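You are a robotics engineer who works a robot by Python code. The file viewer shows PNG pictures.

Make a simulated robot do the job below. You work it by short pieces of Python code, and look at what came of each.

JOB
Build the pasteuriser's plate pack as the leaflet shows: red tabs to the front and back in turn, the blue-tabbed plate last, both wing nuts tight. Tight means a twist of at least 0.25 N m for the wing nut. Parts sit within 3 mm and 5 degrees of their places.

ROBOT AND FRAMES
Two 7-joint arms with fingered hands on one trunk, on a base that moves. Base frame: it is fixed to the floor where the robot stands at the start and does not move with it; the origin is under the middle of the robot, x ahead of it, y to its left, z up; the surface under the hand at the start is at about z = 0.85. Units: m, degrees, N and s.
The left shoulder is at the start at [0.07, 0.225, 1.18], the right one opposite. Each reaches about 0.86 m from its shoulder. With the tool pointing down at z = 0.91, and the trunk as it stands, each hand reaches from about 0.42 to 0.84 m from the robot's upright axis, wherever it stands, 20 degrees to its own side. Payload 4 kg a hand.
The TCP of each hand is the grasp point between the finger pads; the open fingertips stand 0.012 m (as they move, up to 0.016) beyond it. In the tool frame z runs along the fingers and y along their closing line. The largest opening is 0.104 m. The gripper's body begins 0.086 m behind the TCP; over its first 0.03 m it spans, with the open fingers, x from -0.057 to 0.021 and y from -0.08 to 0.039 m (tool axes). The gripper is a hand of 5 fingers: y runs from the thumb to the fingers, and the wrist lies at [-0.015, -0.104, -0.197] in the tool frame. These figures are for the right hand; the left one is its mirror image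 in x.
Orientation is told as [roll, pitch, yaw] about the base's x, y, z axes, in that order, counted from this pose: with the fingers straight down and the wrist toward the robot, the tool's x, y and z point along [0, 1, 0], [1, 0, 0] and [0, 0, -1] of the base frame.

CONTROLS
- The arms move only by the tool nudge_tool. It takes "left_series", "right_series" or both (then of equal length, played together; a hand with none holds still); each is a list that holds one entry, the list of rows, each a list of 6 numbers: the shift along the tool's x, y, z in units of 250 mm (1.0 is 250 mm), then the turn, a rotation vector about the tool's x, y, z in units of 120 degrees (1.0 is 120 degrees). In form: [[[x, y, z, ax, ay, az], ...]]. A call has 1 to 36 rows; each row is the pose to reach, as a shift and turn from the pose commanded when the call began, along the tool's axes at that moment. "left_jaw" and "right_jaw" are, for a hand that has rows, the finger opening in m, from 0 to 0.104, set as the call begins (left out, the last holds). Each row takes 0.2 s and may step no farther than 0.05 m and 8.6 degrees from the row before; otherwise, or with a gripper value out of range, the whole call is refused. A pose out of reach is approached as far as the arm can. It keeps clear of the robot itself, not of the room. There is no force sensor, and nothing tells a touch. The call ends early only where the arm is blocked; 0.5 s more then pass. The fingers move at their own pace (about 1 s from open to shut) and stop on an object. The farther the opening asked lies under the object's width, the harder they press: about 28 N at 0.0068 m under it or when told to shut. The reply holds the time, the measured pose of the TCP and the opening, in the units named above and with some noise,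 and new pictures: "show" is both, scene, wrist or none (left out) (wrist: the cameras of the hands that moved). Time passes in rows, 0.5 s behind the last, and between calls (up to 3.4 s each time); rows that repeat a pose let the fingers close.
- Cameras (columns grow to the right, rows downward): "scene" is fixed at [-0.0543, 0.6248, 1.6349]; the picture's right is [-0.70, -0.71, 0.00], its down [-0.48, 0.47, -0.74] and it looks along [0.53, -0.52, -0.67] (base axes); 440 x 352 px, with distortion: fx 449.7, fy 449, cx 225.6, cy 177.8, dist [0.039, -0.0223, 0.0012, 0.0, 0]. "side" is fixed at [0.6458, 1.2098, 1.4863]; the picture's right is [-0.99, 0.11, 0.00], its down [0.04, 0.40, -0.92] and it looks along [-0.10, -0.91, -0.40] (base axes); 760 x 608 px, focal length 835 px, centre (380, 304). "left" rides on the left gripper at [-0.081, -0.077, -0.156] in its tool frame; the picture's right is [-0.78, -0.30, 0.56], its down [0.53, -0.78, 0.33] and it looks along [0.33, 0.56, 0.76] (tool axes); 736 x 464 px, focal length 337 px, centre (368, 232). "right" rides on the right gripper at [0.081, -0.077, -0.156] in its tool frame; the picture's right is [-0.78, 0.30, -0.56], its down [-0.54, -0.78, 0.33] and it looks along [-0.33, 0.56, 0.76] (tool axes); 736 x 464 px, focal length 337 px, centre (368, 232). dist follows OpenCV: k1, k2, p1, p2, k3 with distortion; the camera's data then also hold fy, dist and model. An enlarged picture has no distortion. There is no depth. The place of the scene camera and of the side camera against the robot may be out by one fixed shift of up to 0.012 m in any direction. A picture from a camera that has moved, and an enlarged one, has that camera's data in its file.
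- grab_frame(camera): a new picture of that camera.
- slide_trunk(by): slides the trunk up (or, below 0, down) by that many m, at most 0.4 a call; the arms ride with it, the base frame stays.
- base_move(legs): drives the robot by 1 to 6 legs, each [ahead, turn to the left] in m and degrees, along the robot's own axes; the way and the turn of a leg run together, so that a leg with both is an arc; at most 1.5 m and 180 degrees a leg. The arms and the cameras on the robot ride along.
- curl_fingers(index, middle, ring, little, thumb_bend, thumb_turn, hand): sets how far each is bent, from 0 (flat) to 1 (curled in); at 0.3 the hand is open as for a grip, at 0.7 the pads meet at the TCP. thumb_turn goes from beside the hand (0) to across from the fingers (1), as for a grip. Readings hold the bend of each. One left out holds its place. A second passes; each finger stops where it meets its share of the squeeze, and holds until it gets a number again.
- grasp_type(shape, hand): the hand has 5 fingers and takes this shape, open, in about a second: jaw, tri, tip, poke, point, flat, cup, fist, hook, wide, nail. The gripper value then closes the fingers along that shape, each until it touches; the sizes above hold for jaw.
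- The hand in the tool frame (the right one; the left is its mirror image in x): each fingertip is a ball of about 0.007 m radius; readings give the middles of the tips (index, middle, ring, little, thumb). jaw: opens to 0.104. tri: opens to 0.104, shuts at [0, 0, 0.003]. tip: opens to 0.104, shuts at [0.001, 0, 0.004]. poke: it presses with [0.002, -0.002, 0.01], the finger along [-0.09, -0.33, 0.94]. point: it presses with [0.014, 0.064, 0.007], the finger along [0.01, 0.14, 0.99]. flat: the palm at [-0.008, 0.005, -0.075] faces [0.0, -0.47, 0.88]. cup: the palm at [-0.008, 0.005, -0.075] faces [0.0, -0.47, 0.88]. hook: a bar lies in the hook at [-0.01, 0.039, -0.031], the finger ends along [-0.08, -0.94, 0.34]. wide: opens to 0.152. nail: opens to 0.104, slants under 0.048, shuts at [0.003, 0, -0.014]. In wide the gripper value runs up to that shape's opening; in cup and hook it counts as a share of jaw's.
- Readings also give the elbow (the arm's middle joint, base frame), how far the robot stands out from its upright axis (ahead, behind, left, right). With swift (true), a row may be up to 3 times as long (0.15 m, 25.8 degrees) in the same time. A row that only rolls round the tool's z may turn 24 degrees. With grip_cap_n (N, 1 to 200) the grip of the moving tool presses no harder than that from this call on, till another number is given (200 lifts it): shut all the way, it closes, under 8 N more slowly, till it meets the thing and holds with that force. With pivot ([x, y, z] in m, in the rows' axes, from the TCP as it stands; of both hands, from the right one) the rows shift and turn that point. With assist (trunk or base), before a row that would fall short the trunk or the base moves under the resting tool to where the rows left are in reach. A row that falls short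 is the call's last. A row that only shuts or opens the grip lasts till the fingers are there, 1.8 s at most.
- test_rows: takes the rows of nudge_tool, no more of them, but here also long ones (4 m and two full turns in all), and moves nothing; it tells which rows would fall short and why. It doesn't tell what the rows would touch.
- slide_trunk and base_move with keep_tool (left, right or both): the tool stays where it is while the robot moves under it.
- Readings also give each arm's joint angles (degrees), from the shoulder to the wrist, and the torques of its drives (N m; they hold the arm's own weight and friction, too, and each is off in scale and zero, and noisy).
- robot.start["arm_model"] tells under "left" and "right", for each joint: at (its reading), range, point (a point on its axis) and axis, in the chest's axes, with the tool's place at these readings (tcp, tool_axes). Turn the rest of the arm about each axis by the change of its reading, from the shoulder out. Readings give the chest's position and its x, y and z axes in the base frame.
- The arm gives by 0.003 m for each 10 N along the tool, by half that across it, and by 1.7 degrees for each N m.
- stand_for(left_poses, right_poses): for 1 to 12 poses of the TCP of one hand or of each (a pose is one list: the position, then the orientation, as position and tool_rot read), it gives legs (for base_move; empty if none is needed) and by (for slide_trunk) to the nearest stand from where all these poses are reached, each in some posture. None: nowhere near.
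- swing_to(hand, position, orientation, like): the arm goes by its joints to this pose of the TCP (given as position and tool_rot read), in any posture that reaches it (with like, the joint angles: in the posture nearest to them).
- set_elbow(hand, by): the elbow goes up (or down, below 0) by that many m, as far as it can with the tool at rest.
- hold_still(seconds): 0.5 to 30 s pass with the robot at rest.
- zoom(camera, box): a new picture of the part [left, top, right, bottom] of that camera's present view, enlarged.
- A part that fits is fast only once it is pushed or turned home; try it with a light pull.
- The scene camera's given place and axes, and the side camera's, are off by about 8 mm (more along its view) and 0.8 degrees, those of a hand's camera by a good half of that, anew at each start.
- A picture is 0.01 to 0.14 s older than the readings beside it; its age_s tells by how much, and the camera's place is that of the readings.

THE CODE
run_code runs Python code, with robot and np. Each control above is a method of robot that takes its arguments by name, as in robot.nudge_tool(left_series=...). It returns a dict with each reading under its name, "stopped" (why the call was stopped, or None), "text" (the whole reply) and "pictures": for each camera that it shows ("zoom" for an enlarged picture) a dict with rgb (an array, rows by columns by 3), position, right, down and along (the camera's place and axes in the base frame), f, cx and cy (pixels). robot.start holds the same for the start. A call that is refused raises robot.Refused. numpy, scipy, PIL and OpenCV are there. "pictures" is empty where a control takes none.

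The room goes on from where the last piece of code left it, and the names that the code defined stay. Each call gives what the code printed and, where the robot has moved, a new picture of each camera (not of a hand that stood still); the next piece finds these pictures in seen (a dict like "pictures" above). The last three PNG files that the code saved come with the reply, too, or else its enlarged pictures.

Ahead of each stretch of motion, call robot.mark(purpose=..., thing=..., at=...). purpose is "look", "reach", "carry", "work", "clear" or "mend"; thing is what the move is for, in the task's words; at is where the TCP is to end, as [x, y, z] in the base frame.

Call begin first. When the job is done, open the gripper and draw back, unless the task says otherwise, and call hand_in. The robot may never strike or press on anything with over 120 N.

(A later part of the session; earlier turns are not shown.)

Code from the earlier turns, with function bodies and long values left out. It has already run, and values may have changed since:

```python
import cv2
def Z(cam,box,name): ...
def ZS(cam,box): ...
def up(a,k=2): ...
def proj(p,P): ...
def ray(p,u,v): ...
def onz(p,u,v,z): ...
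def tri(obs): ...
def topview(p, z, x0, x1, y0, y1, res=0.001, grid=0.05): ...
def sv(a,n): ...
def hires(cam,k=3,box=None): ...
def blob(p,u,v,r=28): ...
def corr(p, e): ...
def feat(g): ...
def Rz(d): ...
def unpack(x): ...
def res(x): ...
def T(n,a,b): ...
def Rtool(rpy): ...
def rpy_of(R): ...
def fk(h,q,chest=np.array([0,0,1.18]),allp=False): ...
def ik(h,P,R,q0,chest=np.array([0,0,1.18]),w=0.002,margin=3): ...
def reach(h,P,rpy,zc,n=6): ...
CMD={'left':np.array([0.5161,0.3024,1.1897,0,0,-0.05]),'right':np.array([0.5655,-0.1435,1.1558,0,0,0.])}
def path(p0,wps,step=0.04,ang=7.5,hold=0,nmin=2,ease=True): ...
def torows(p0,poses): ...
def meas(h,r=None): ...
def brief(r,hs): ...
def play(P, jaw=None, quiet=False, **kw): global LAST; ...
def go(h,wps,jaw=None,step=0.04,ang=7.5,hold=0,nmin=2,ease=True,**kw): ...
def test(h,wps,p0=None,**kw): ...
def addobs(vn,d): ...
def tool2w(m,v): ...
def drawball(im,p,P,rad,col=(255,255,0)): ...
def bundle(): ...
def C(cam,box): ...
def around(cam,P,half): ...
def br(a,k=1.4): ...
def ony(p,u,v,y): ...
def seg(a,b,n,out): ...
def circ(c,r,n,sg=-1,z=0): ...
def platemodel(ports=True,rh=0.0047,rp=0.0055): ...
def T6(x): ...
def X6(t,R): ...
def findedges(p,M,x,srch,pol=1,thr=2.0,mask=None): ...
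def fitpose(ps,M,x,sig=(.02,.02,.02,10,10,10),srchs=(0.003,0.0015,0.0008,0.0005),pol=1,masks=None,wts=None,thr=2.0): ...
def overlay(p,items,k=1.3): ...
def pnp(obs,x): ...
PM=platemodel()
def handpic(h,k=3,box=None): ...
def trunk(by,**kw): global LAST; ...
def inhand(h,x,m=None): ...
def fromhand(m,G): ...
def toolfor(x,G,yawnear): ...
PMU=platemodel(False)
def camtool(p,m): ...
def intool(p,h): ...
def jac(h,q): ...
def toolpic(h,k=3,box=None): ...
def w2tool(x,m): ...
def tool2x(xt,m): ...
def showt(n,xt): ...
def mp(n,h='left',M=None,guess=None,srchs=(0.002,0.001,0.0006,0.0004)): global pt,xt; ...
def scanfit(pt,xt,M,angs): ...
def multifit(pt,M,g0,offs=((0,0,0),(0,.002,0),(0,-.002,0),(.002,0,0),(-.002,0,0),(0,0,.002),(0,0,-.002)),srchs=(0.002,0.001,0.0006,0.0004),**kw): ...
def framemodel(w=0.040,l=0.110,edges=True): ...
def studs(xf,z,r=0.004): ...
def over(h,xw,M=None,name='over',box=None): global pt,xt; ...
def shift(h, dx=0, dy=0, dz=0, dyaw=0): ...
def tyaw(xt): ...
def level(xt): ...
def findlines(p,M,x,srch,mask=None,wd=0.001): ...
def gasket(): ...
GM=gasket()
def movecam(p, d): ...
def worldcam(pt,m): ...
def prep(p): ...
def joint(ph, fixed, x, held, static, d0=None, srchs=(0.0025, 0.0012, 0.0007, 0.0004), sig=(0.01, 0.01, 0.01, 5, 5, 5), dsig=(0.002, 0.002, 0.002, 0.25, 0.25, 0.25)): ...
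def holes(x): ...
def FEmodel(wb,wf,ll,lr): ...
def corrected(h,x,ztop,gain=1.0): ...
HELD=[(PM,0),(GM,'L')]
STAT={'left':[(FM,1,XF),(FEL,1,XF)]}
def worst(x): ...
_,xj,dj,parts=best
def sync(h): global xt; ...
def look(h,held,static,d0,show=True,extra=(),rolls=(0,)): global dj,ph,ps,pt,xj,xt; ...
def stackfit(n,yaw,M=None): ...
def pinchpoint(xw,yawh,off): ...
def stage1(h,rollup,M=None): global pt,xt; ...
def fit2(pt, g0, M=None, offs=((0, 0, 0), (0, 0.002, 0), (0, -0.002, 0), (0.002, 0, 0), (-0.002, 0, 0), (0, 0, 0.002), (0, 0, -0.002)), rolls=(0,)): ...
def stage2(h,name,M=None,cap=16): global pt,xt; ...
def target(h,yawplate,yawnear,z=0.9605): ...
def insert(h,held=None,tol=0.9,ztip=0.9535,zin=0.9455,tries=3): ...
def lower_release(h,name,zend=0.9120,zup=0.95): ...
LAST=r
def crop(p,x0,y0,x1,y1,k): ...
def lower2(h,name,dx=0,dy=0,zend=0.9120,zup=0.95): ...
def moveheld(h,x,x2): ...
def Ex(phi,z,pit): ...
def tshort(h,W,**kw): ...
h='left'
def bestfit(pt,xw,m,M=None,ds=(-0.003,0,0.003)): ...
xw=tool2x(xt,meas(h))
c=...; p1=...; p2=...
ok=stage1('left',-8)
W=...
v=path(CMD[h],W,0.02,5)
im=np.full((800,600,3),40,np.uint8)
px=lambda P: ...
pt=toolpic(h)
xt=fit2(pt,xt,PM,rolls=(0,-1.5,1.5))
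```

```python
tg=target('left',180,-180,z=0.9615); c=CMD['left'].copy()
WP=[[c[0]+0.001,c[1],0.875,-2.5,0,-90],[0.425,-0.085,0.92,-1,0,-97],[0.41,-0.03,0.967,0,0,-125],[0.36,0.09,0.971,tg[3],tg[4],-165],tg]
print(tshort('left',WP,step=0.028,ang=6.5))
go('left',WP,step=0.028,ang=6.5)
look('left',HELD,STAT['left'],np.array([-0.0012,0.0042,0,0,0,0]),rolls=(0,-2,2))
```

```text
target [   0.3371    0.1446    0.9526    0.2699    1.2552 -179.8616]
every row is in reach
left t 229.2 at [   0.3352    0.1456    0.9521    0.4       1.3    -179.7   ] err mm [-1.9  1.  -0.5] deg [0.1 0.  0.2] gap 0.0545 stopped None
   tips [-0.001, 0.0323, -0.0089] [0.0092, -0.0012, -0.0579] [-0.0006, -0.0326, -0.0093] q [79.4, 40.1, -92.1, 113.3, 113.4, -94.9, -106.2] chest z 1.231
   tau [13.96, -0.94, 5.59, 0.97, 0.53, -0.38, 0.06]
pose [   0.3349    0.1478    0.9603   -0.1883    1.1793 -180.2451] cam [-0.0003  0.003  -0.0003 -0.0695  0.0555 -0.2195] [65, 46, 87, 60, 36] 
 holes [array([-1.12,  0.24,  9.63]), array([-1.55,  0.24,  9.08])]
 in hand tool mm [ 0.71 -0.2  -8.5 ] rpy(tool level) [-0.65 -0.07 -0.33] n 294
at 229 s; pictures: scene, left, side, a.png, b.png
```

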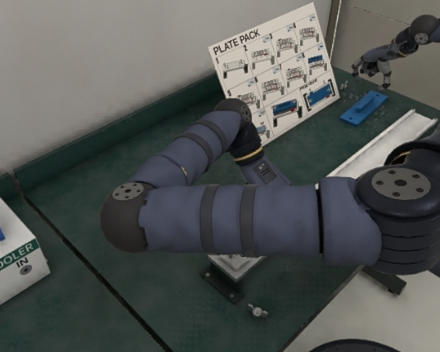

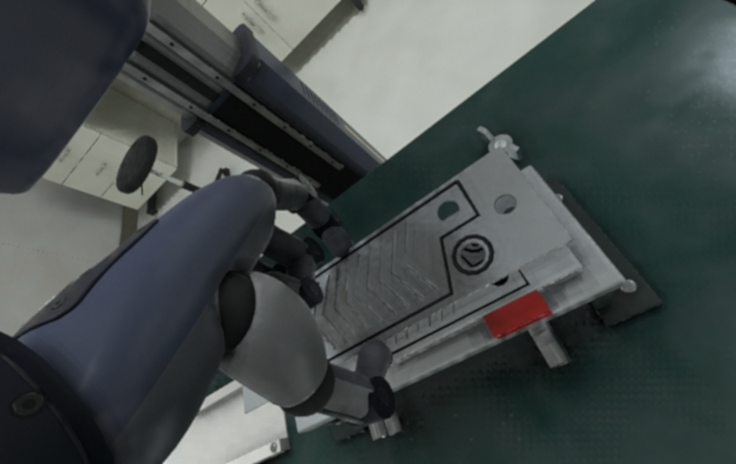

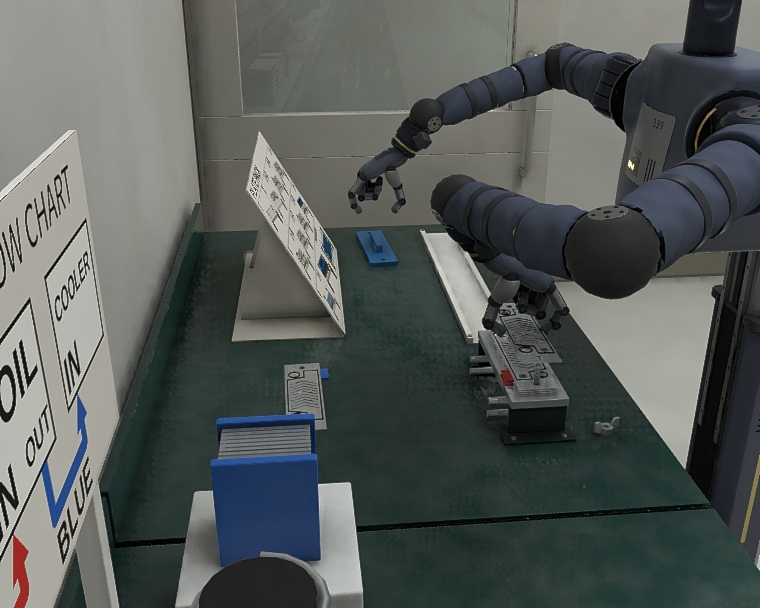

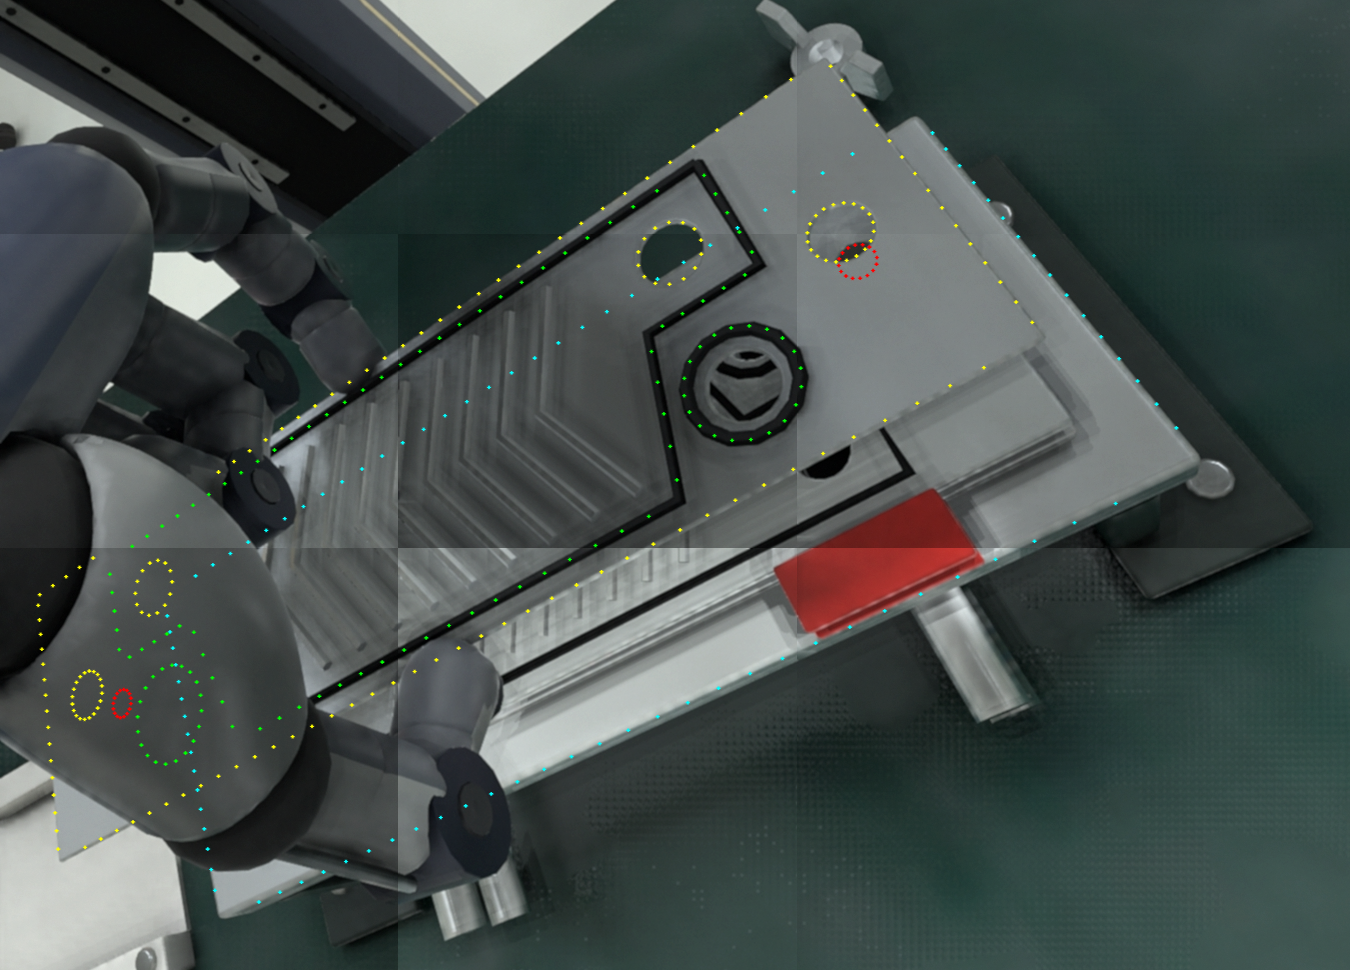

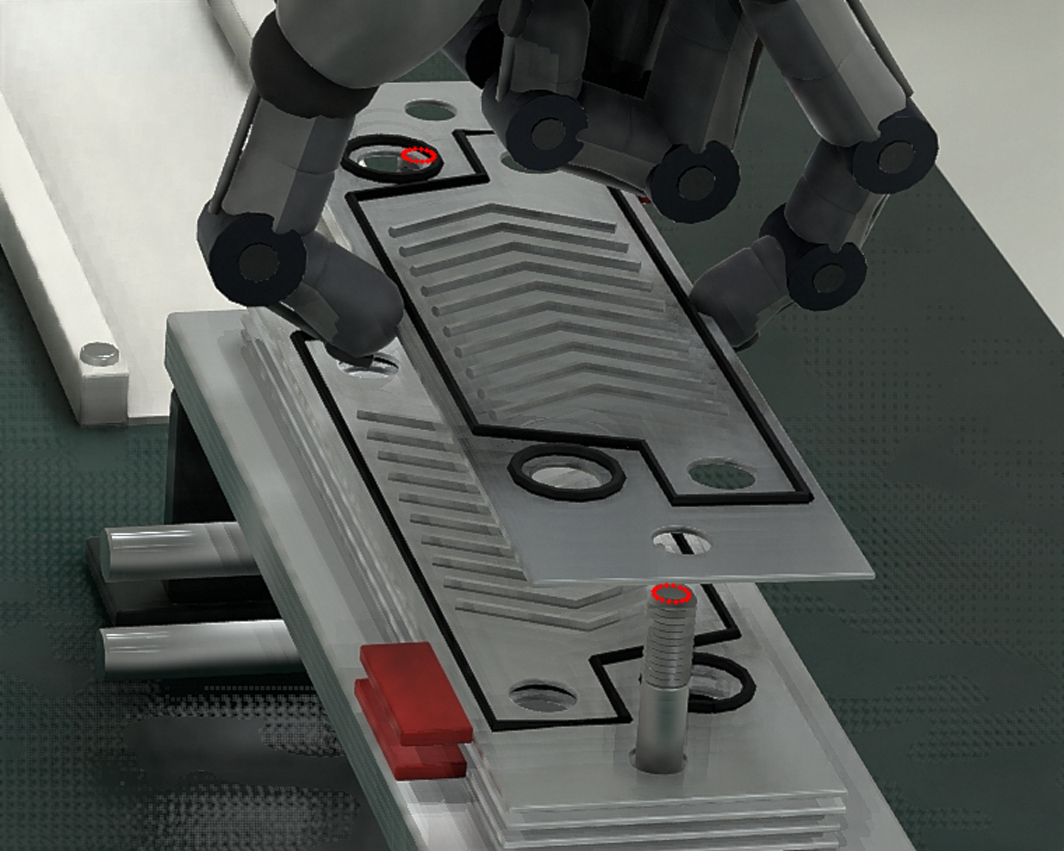

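```python
xj[0]+=0.0003
print(insert('left',tol=1.0))
```

```text
left t 230.3 at [   0.3378    0.1449    0.9442    0.6       0.1    -179.6   ] err mm [-0.1  0.6 -1.6] deg [0.1 0.  0.1] gap 0.0545 stopped None
   tips [-0.001, 0.0323, -0.0089] [0.0092, -0.0012, -0.0579] [-0.001, -0.0331, -0.0087] q [78.4, 39.7, -92.4, 111.5, 113.4, -95.0, -107.5] chest z 1.231
   tau [13.3, -0.19, 5.95, 0.84, 0.58, -0.28, -0.01]
pose [   0.3366    0.1475    0.9529   -0.1357    0.1219 -179.4382] cam [-0.0012  0.003   0.0003  0.2168 -0.2534 -0.3147] [70, 45, 87, 58, 36] 
 holes [array([-0.56, -0.06,  2.15]), array([ 1.4 , -0.05,  1.75])]
 in hand tool mm [ 0.3  -0.08 -8.37] rpy(tool level) [-0.52 -0.23  0.48] n 296
left t 231.1 at [  0.3373   0.1447   0.9464   0.7      0.1    179.9   ] err mm [-0.2  0.3 -0. ] deg [0.1 0.1 0.3] gap 0.0545 stopped None
   tips [-0.001, 0.0323, -0.0089] [0.0092, -0.0012, -0.0579] [-0.001, -0.0331, -0.0087] q [80.2, 39.7, -93.8, 111.9, 114.5, -94.4, -108.1] chest z 1.2282
   tau [12.88, -0.46, 5.59, 0.66, 0.42, -0.33, 0.02]
pose [   0.3363    0.1478    0.9541   -0.5846    0.0589 -179.9268] cam [-0.0009  0.0033 -0.0006  0.2148 -0.1641 -0.3239] [70, 42, 82, 60, 39] 
 holes [array([-0.16,  0.17,  4.09]), array([0.35, 0.17, 2.36])]
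 in hand tool mm [ 0.28 -0.04 -8.35] rpy(tool level) [-1.07 -0.2   0.5 ] n 293
left t 232.5 at [  0.3367   0.1458   0.9371   1.      -0.3    179.7   ] err mm [-0.7  1.7 -0.7] deg [-0.2 -0.2  0.2] gap 0.0545 stopped None
   tips [-0.001, 0.0323, -0.0089] [0.0092, -0.0012, -0.0579] [-0.001, -0.0331, -0.0087] q [79.0, 39.6, -94.1, 111.2, 113.7, -93.9, -108.9] chest z 1.2282
   tau [14.01, -1.19, 6.03, 0.59, 0.55, -0.39, -0.03]
pose [   0.3357    0.1479    0.9446   -0.3555   -0.2679 -179.9682] cam [-0.0012  0.0022 -0.0011  0.2343 -0.3394 -0.1159] [45, 45, 66, 61, 37] 
 holes [array([-0.65,  0.31, -5.8 ]), array([-0.28,  0.32, -6.85])]
 in hand tool mm [ 0.27 -0.16 -8.52] rpy(tool level) [-1.12 -0.3   0.45] n 254
True
at 232 s; pictures: scene, left, side, a.png, b.png
```

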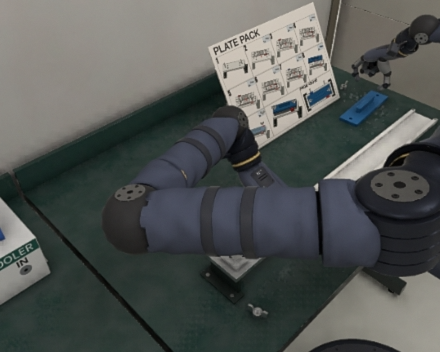

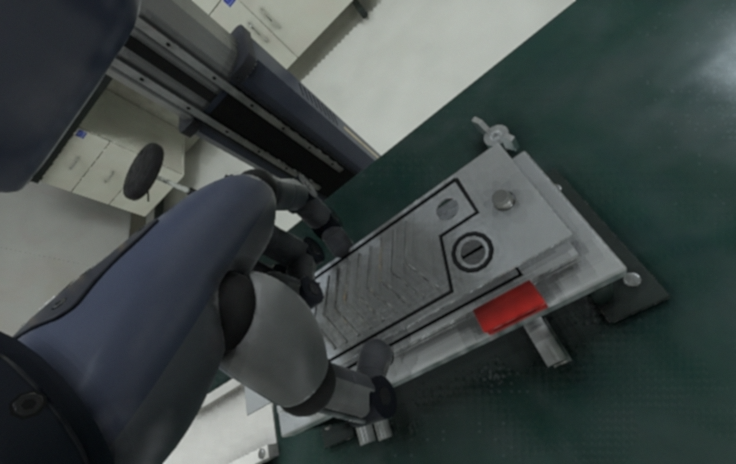

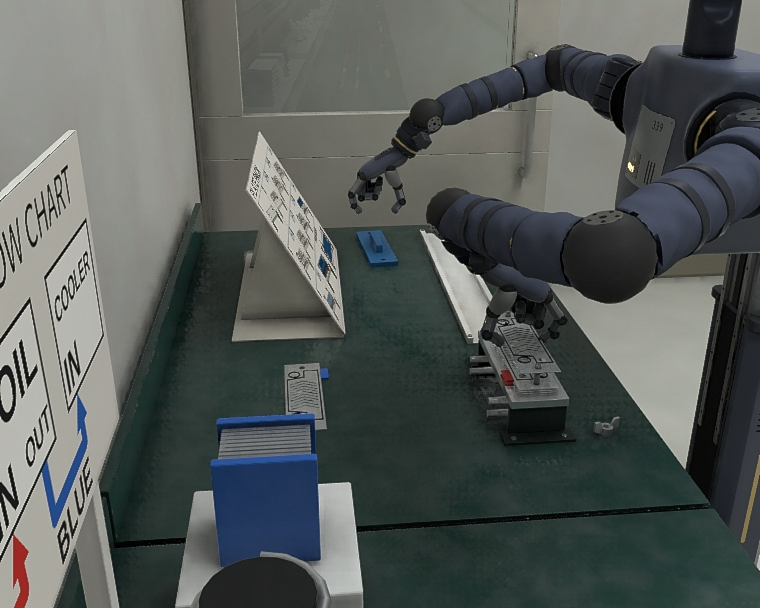

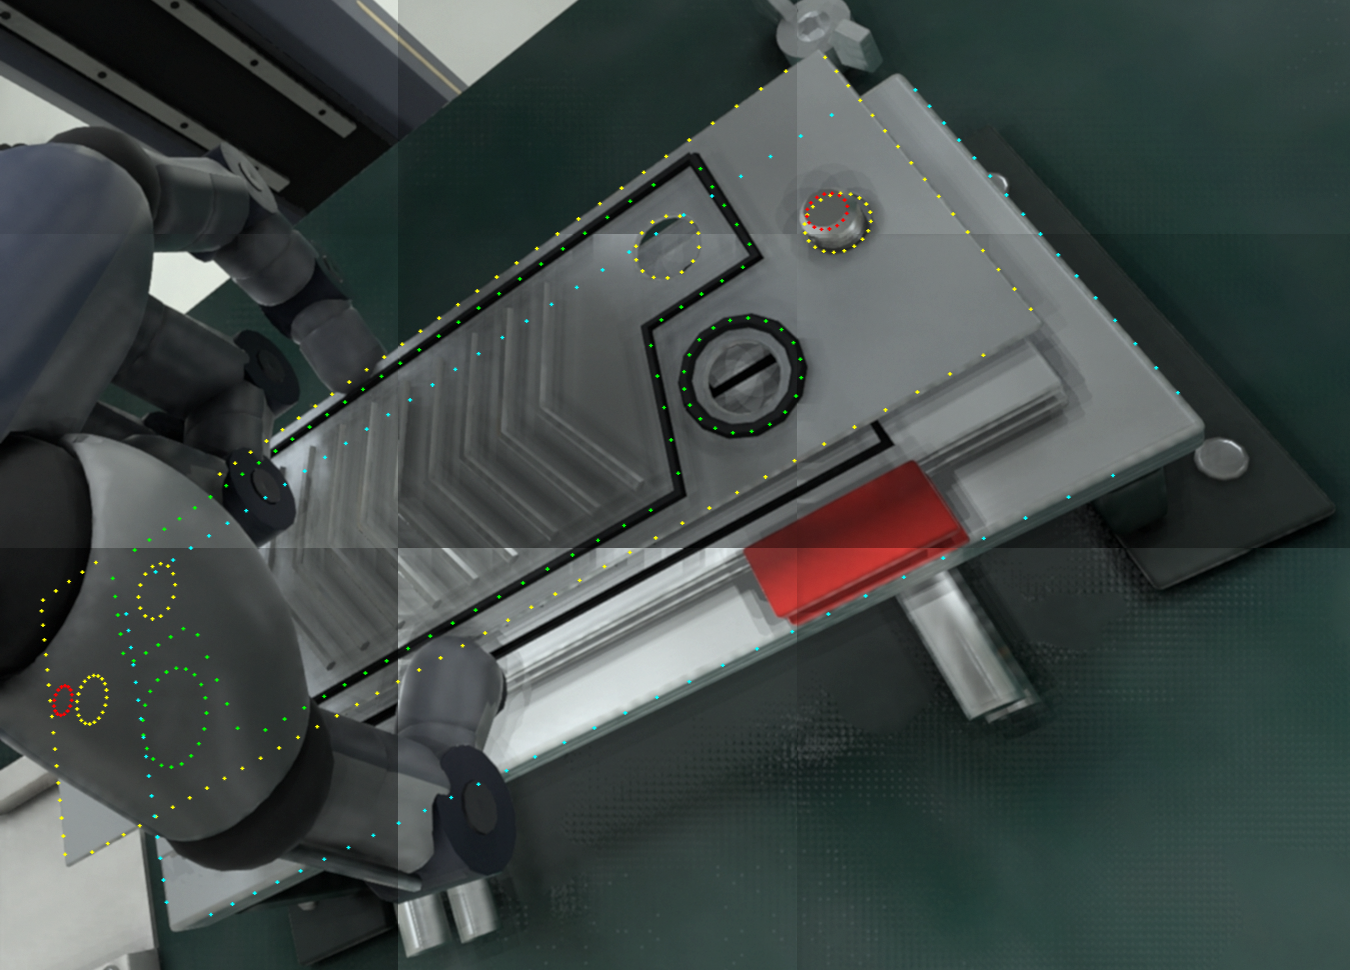

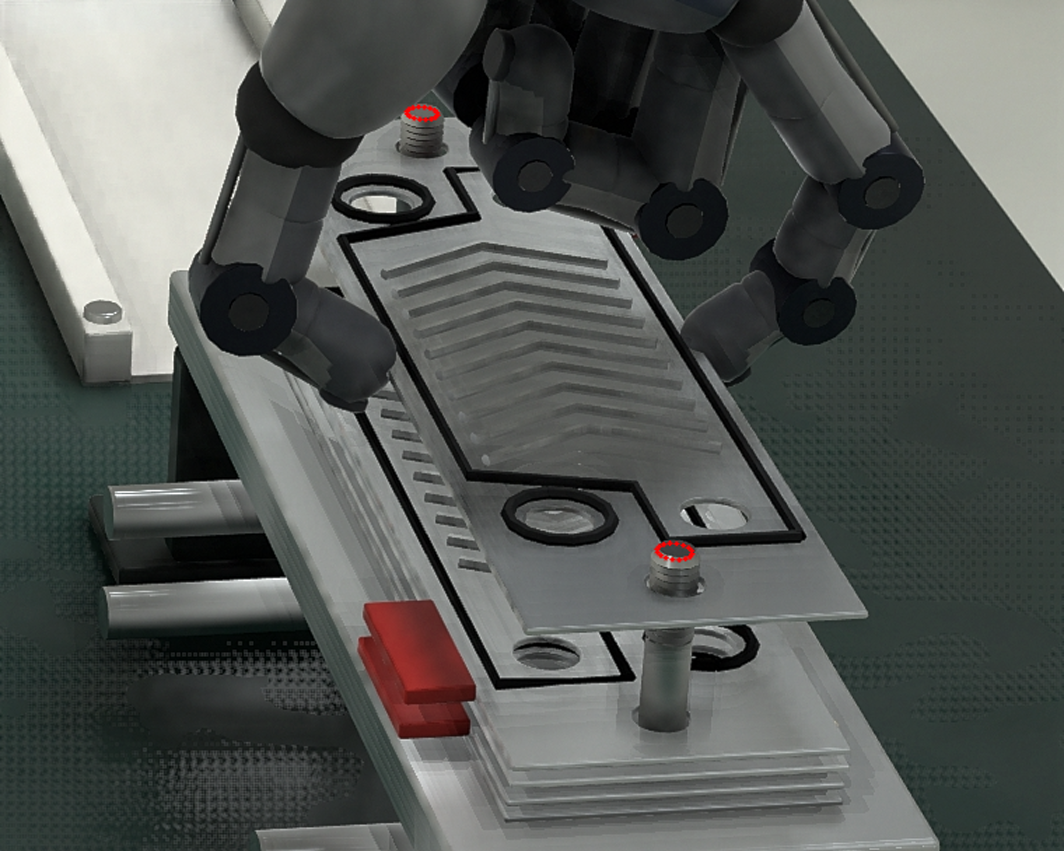

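```python
lower2('left','fifth red-tabbed plate',dx=0.0003,dy=-0.0002,zend=0.9188,zup=0.955)
ps=stackfit(4,180)
```

```text
left t 234.1 at [  0.3361   0.1439   0.9177   1.1     -0.4    179.8   ] err mm [-1.6 -0.  -1.1] deg [-0.1 -0.3  0.3] gap 0.0545 stopped None
   tips [-0.001, 0.0323, -0.0089] [0.0092, -0.0012, -0.0579] [-0.001, -0.0331, -0.0087] q [77.0, 39.2, -95.0, 110.2, 111.4, -92.8, -110.0] chest z 1.2282
   tau [13.72, -0.61, 5.63, 1.41, 0.44, -0.36, -0.01]
left t 235.9 at [  0.3363   0.1437   0.9537   0.9     -0.3    179.7   ] err mm [-1.4 -0.2 -1.3] deg [-0.3 -0.2  0.2] gap 0.0642 stopped None
   tips [-0.0003, 0.0394, -0.0022] [0.0091, -0.0026, -0.0479] [0.0005, -0.0399, -0.0029] q [80.0, 40.0, -92.1, 112.2, 115.3, -95.7, -107.6] chest z 1.2282
   tau [13.04, -0.64, 5.41, 0.51, 0.44, -0.21, -0.01]
at 236 s; pictures: scene, left, side, b.png
```

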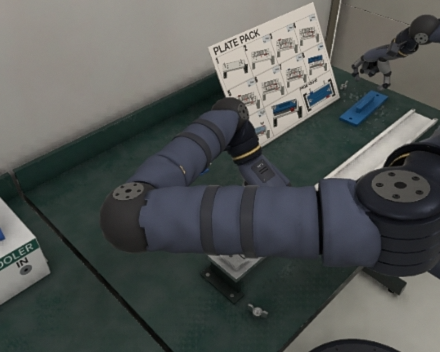

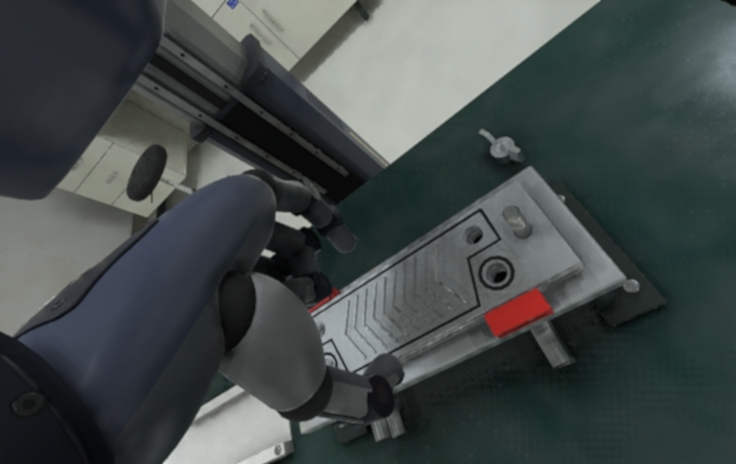

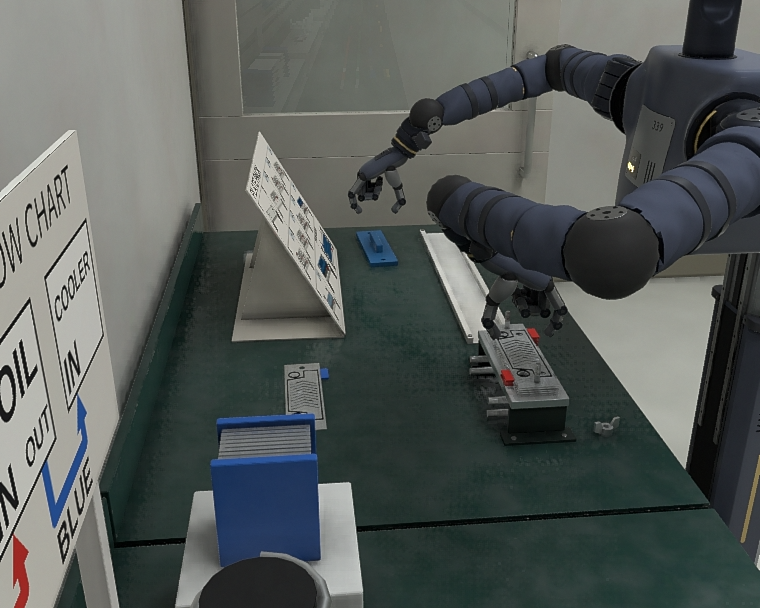

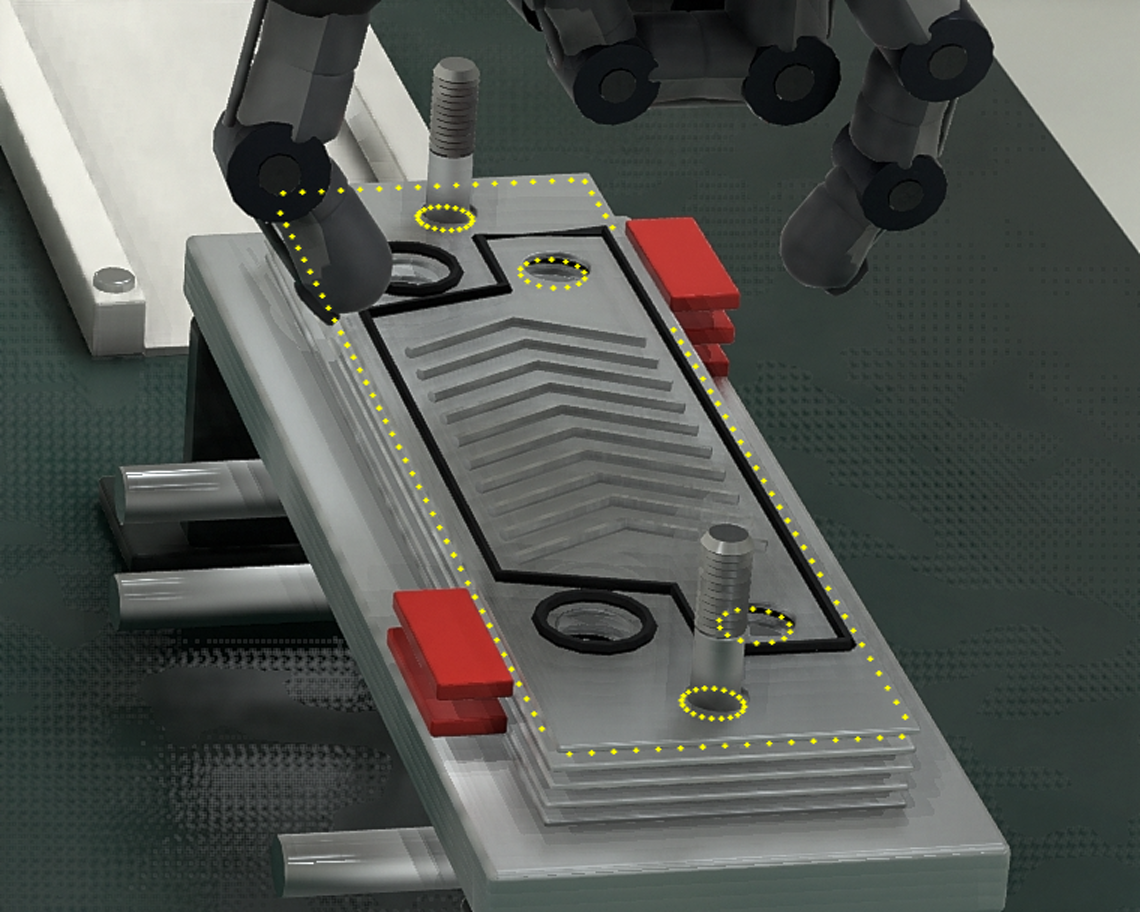

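```python
h='left'; xU=np.array([0.6533,0.1093,0.8503,0,0,181.15]); q=pinchpoint(xU,1.15,-0.012); print(q)
W=[[0.365,0.144,0.985,0,0,-165],[0.48,0.13,0.975,0,0,-95],[0.60,0.108,0.92,-3,0,-28],[q[0]-0.004,q[1],0.875,-4,0,-2],[q[0],q[1],0.858,-4,0,1.15]]
print(tshort(h,W,step=0.04,ang=8.4))
robot.mark(purpose='reach',thing='blue-tabbed plate',at=[float(q[0]),float(q[1]),0.846])
go(h,W,jaw=0.053,step=0.04,ang=8.4,grip_cap_n=200)
pt=toolpic(h); xt=bestfit(pt,xU,meas(h),PMU); showt('over',xt); print(tool2x(xt,meas(h)))
sv(overlay(pt,[(PMU,xt,(255,255,0)),(GM,xt,(0,255,0))]),'a.png')
```

```text
[0.6535 0.0973]
every row is in reach
left t 241.1 at [ 0.653   0.0985  0.8558 -3.8     0.      1.2   ] err mm [-0.5  1.2 -2.2] deg [0.2 0.  0.1] gap 0.0535 stopped None
   tips [-0.0003, 0.0337, -0.0099] [0.0091, -0.0026, -0.0479] [-0.0006, -0.0345, -0.0114] q [74.8, 26.6, -98.0, 79.0, 43.2, -53.6, 74.2] chest z 1.2277
   tau [17.44, -1.24, 5.69, 0.26, -0.87, 0.34, 0.04]
over tool mm [12.94 -0.35  3.43] rpy(tool level) [  -3.73    0.05 -180.  ] n 119
[   0.6524    0.1112    0.8515    0.0689    0.0511 -178.7963]
at 241 s; pictures: scene, left, side, a.png
```

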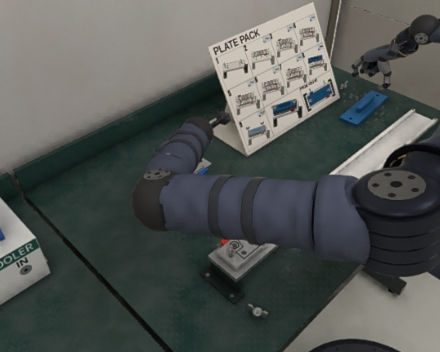

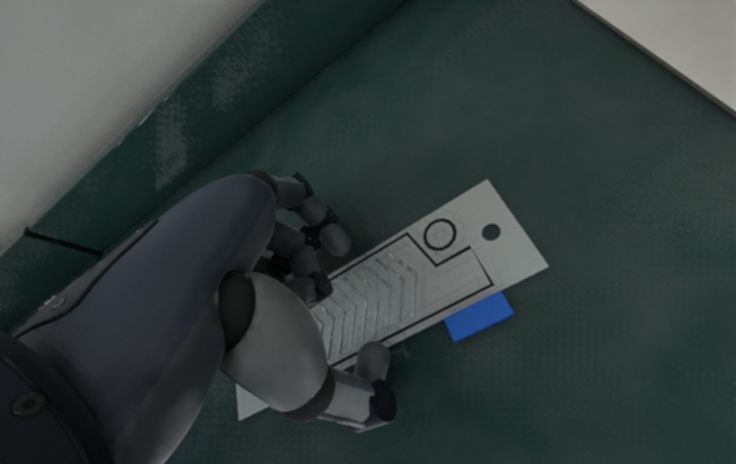

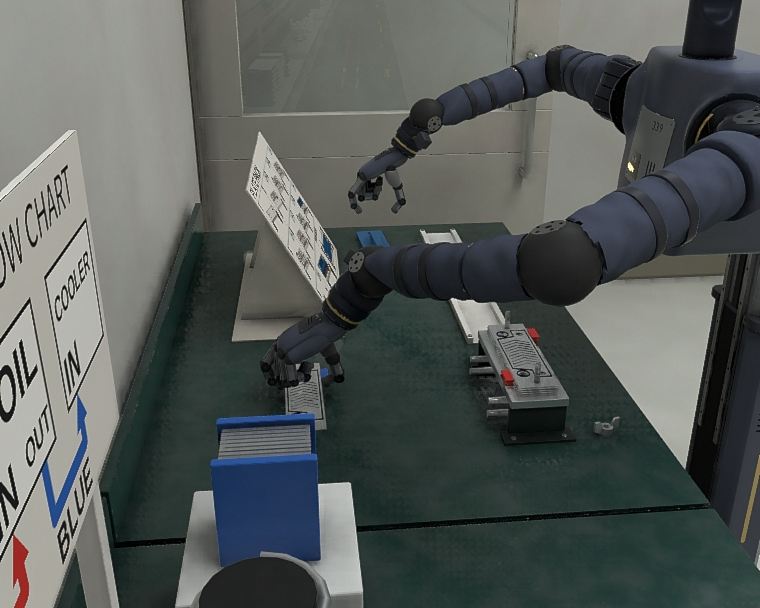

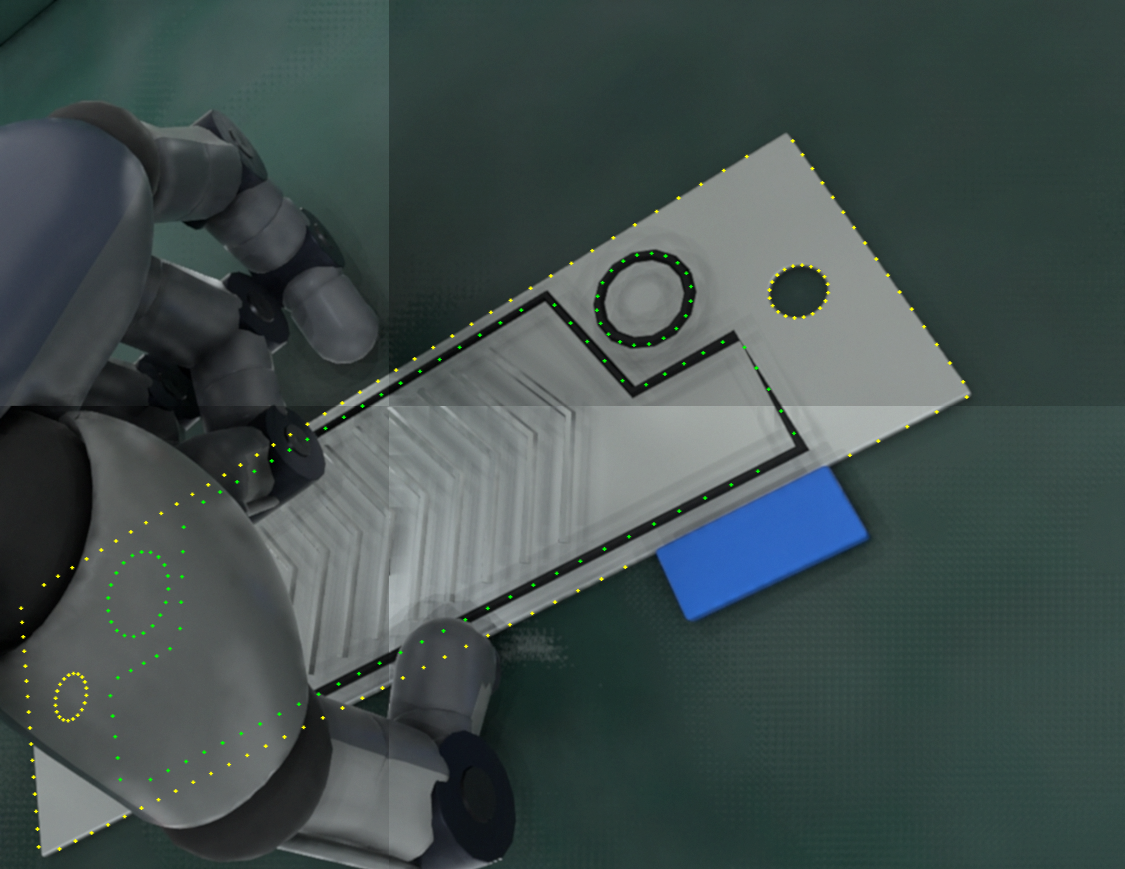

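```python
ok=stage1('left',-8,PMU); print(ok)
W=[[0.56,0.045,0.8605,-8,0,-28],[0.475,-0.05,0.8605,-8,0,-60],[0.408,-0.095,0.8605,-8,0,-90]]
v=path(CMD[h],W,0.02,5); print(len(v)); print(tshort(h,W,step=0.02,ang=5))
im=np.full((800,600,3),40,np.uint8)
for p in v:
    R=Rz(p[5]); cs=[p[:3]+R@[-a,-b+0.012,0] for a,b in[(-.028,-.098),(.028,-.098),(.028,.044),(.04,.044),(.04,.074),(.028,.074),(.028,.098),(-.028,.098)]]
    cv2.polylines(im,[np.array([px(c) for c in cs])],True,(200,200,200),1)
for (x0,x1,y0,y1),col in [((0.29,0.41,0.02,0.275),(255,0,0)),((0.575,0.75,-0.51,-0.08),(255,255,0)),((0.366,0.376,-0.59,-0.034),(0,255,0))]:
    cv2.rectangle(im,px((x0,y1)),px((x1,y0)),col,2)
sv(im,'b.png')
```

```text
left t 241.9 at [ 0.6532  0.0969  0.848  -3.8    -0.1     1.1   ] err mm [ 0.2 -0.4  2.3] deg [ 0.2 -0.1 -0.1] gap 0.0529 stopped None
   tips [-0.0003, 0.0337, -0.0099] [0.0091, -0.0026, -0.0479] [-0.0006, -0.0342, -0.0121] q [73.8, 26.2, -98.0, 78.1, 42.2, -52.8, 74.4] chest z 1.2289
   tau [13.99, -1.31, 3.86, -0.27, -0.35, -0.08, -0.1]
left t 243.0 at [ 0.652   0.0976  0.8463 -3.8     0.      1.2   ] err mm [-1.   0.3  1.6] deg [0.2 0.  0. ] gap 0.0501 stopped None
   tips [-0.0012, 0.0319, -0.0114] [0.0084, -0.0034, -0.0513] [-0.0005, -0.0319, -0.0131] q [73.7, 26.1, -98.0, 78.0, 42.2, -52.8, 74.5] chest z 1.2288
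   tau [15.28, -1.33, 4.37, 0.16, -0.4, 0.03, -0.11]
gripped tool mm [12.84 -0.3  -6.7 ] rpy(tool level) [  -3.95   -0.26 -179.99] n 75
left t 244.6 at [ 0.6527  0.0983  0.8605 -8.2     0.2     1.3   ] err mm [-0.3  1.  -1.7] deg [-0.2  0.2  0.1] gap 0.05 stopped None
   tips [-0.0012, 0.0319, -0.0114] [0.0097, -0.0023, -0.0529] [-0.0005, -0.0319, -0.0131] q [73.8, 28.7, -96.8, 79.9, 44.1, -49.8, 74.7] chest z 1.232
   tau [18.3, -1.34, 6.6, 1.01, -0.84, 0.3, 0.08]
lifted tool mm [12.74  0.   -4.68] rpy(tool level) [  -1.35    0.64 -179.67] n 65
[   0.6524    0.1116    0.8633    6.8531    0.3887 -178.2786]
True
21
every row is in reach
at 245 s; pictures: scene, left, side, a.png, b.png
```

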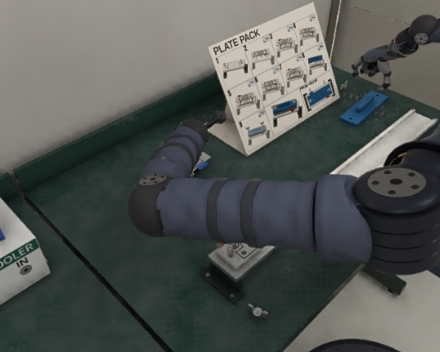

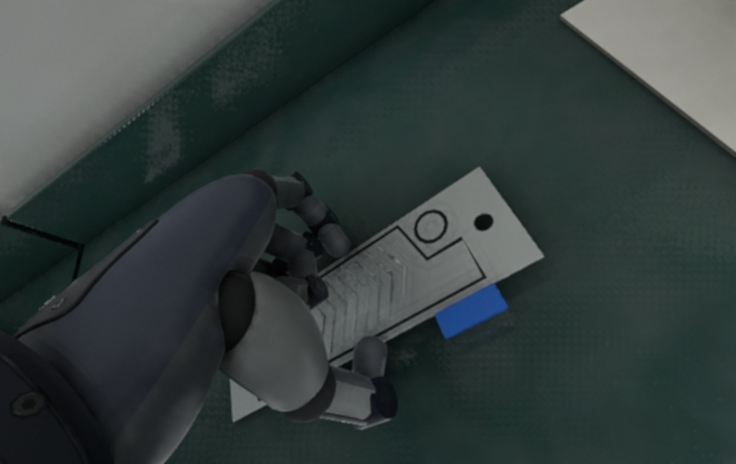

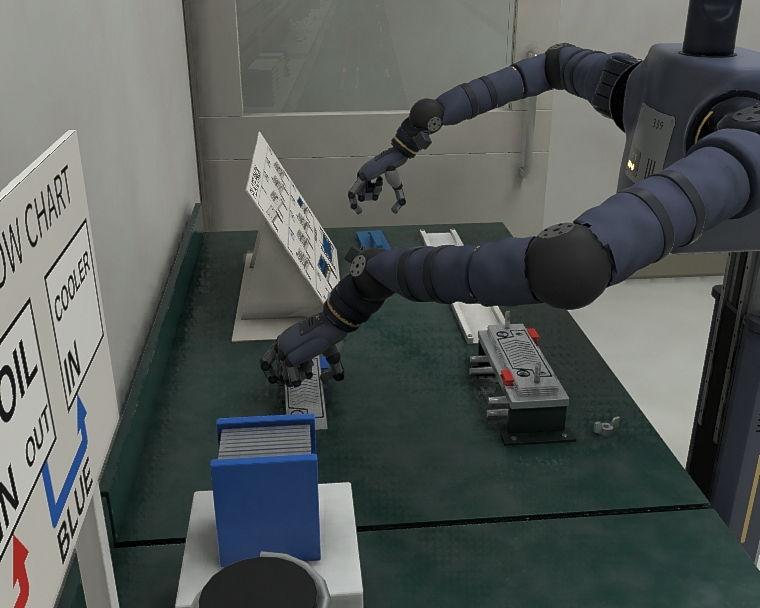

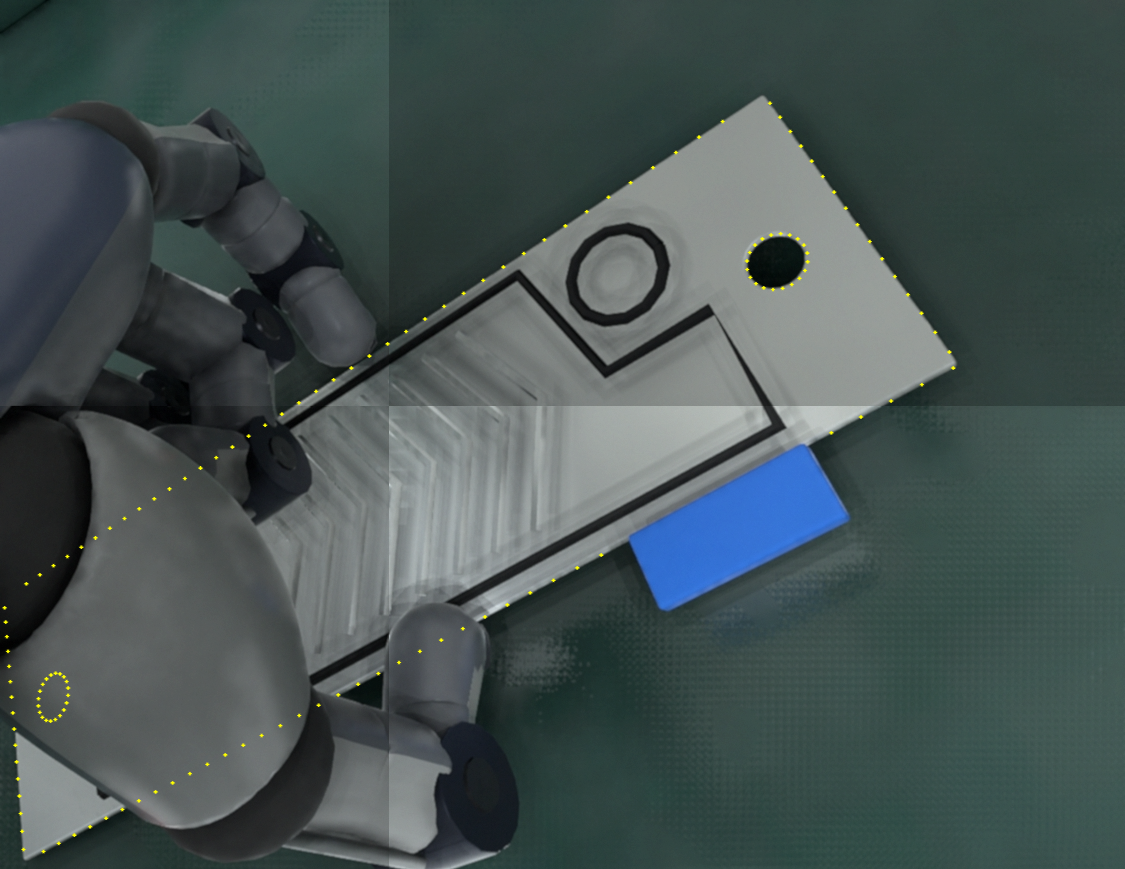

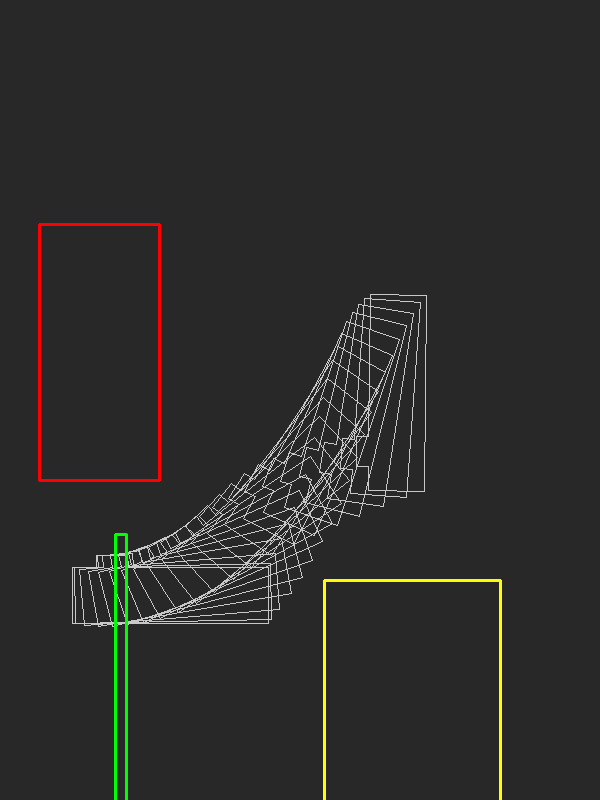

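```python
robot.mark(purpose='carry',thing='blue-tabbed plate',at=[0.408,-0.095,0.856])
go(h,W,step=0.02,ang=5)
pt=toolpic(h); xt=fit2(pt,xt,PMU,rolls=(0,-1.5,1.5)); showt('trailed',xt); print(tool2x(xt,meas(h)))
if fitpose.n>60 and LAST['left_finger_gap']>0.048:
    print(stage2('left','blue-tabbed plate',PMU,cap=16)); t,R=T6(xt); print(t+0.0278*R[:,0],t-0.0278*R[:,0])
sv(overlay(pt,[(PMU,xt,(255,255,0))]),'a.png')
```

```text
left t 249.2 at [  0.4061  -0.0948   0.86    -8.1      0.     -89.9   ] err mm [-1.9  0.2 -0.5] deg [-0.1  0.   0.1] gap 0.0502 stopped None
   tips [-0.0012, 0.0319, -0.0114] [0.0089, -0.0026, -0.051] [-0.0002, -0.0326, -0.0136] q [78.4, 15.7, -107.0, 93.0, 97.1, -36.3, -18.6] chest z 1.2292
   tau [15.88, -1.48, 6.52, 1.22, -0.07, 0.74, 0.07]
trailed tool mm [13.2  -0.29 -4.82] rpy(tool level) [ -1.48  -0.03 179.35] n 97
[ 0.4198 -0.0945  0.8629  6.618   0.0612 89.4564]
left t 249.9 at [  0.408   -0.0953   0.8554  -4.2     -0.2    -89.9   ] err mm [-0.  -0.3 -0.6] deg [ 0.1 -0.2  0.1] gap 0.0502 stopped None
   tips [-0.0012, 0.0319, -0.0114] [0.0089, -0.0026, -0.051] [-0.0002, -0.0326, -0.0136] q [79.7, 15.5, -109.3, 95.4, 90.2, -33.2, -13.1] chest z 1.2293
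   tau [14.41, -2.28, 5.78, 0.31, -0.23, 0.59, 0.01]
left t 251.4 at [  0.4232  -0.0957   0.8548  -4.4      0.     -89.8   ] err mm [ 1.7 -0.7  0.3] deg [-0.1  0.   0.2] gap 0.061 stopped None
   tips [-0.0006, 0.0368, -0.0043] [0.0095, -0.003, -0.0496] [0.0008, -0.0368, -0.0048] q [78.7, 15.1, -107.8, 92.0, 93.4, -34.8, -17.6] chest z 1.2303
   tau [14.59, -1.94, 5.24, -0.23, -0.4, 0.46, -0.17]
on rail tool mm [-0.49 -1.04 -6.65] rpy(tool level) [  0.63  -0.85 179.2 ] n 106
left t 252.5 at [  0.4203  -0.0951   0.8503  -4.4      0.     -89.9   ] err mm [-0.7 -0.1 -0.7] deg [-0.1  0.   0.1] gap 0.0542 stopped None
   tips [-0.0003, 0.031, -0.0096] [0.0086, -0.0026, -0.0521] [-0.0003, -0.0343, -0.0092] q [79.2, 15.0, -109.1, 92.0, 94.0, -33.6, -17.9] chest z 1.227
   tau [14.92, -2.31, 5.58, 0.23, -0.35, 0.6, -0.01]
gripped tool mm [-1.26 -1.27 -9.5 ] rpy(tool level) [   0.27    1.19 -179.97] n 97
True
[-0.0013 -0.0291 -0.0089] [-0.0012  0.0265 -0.0101]
at 252 s; pictures: scene, left, side, a.png
```

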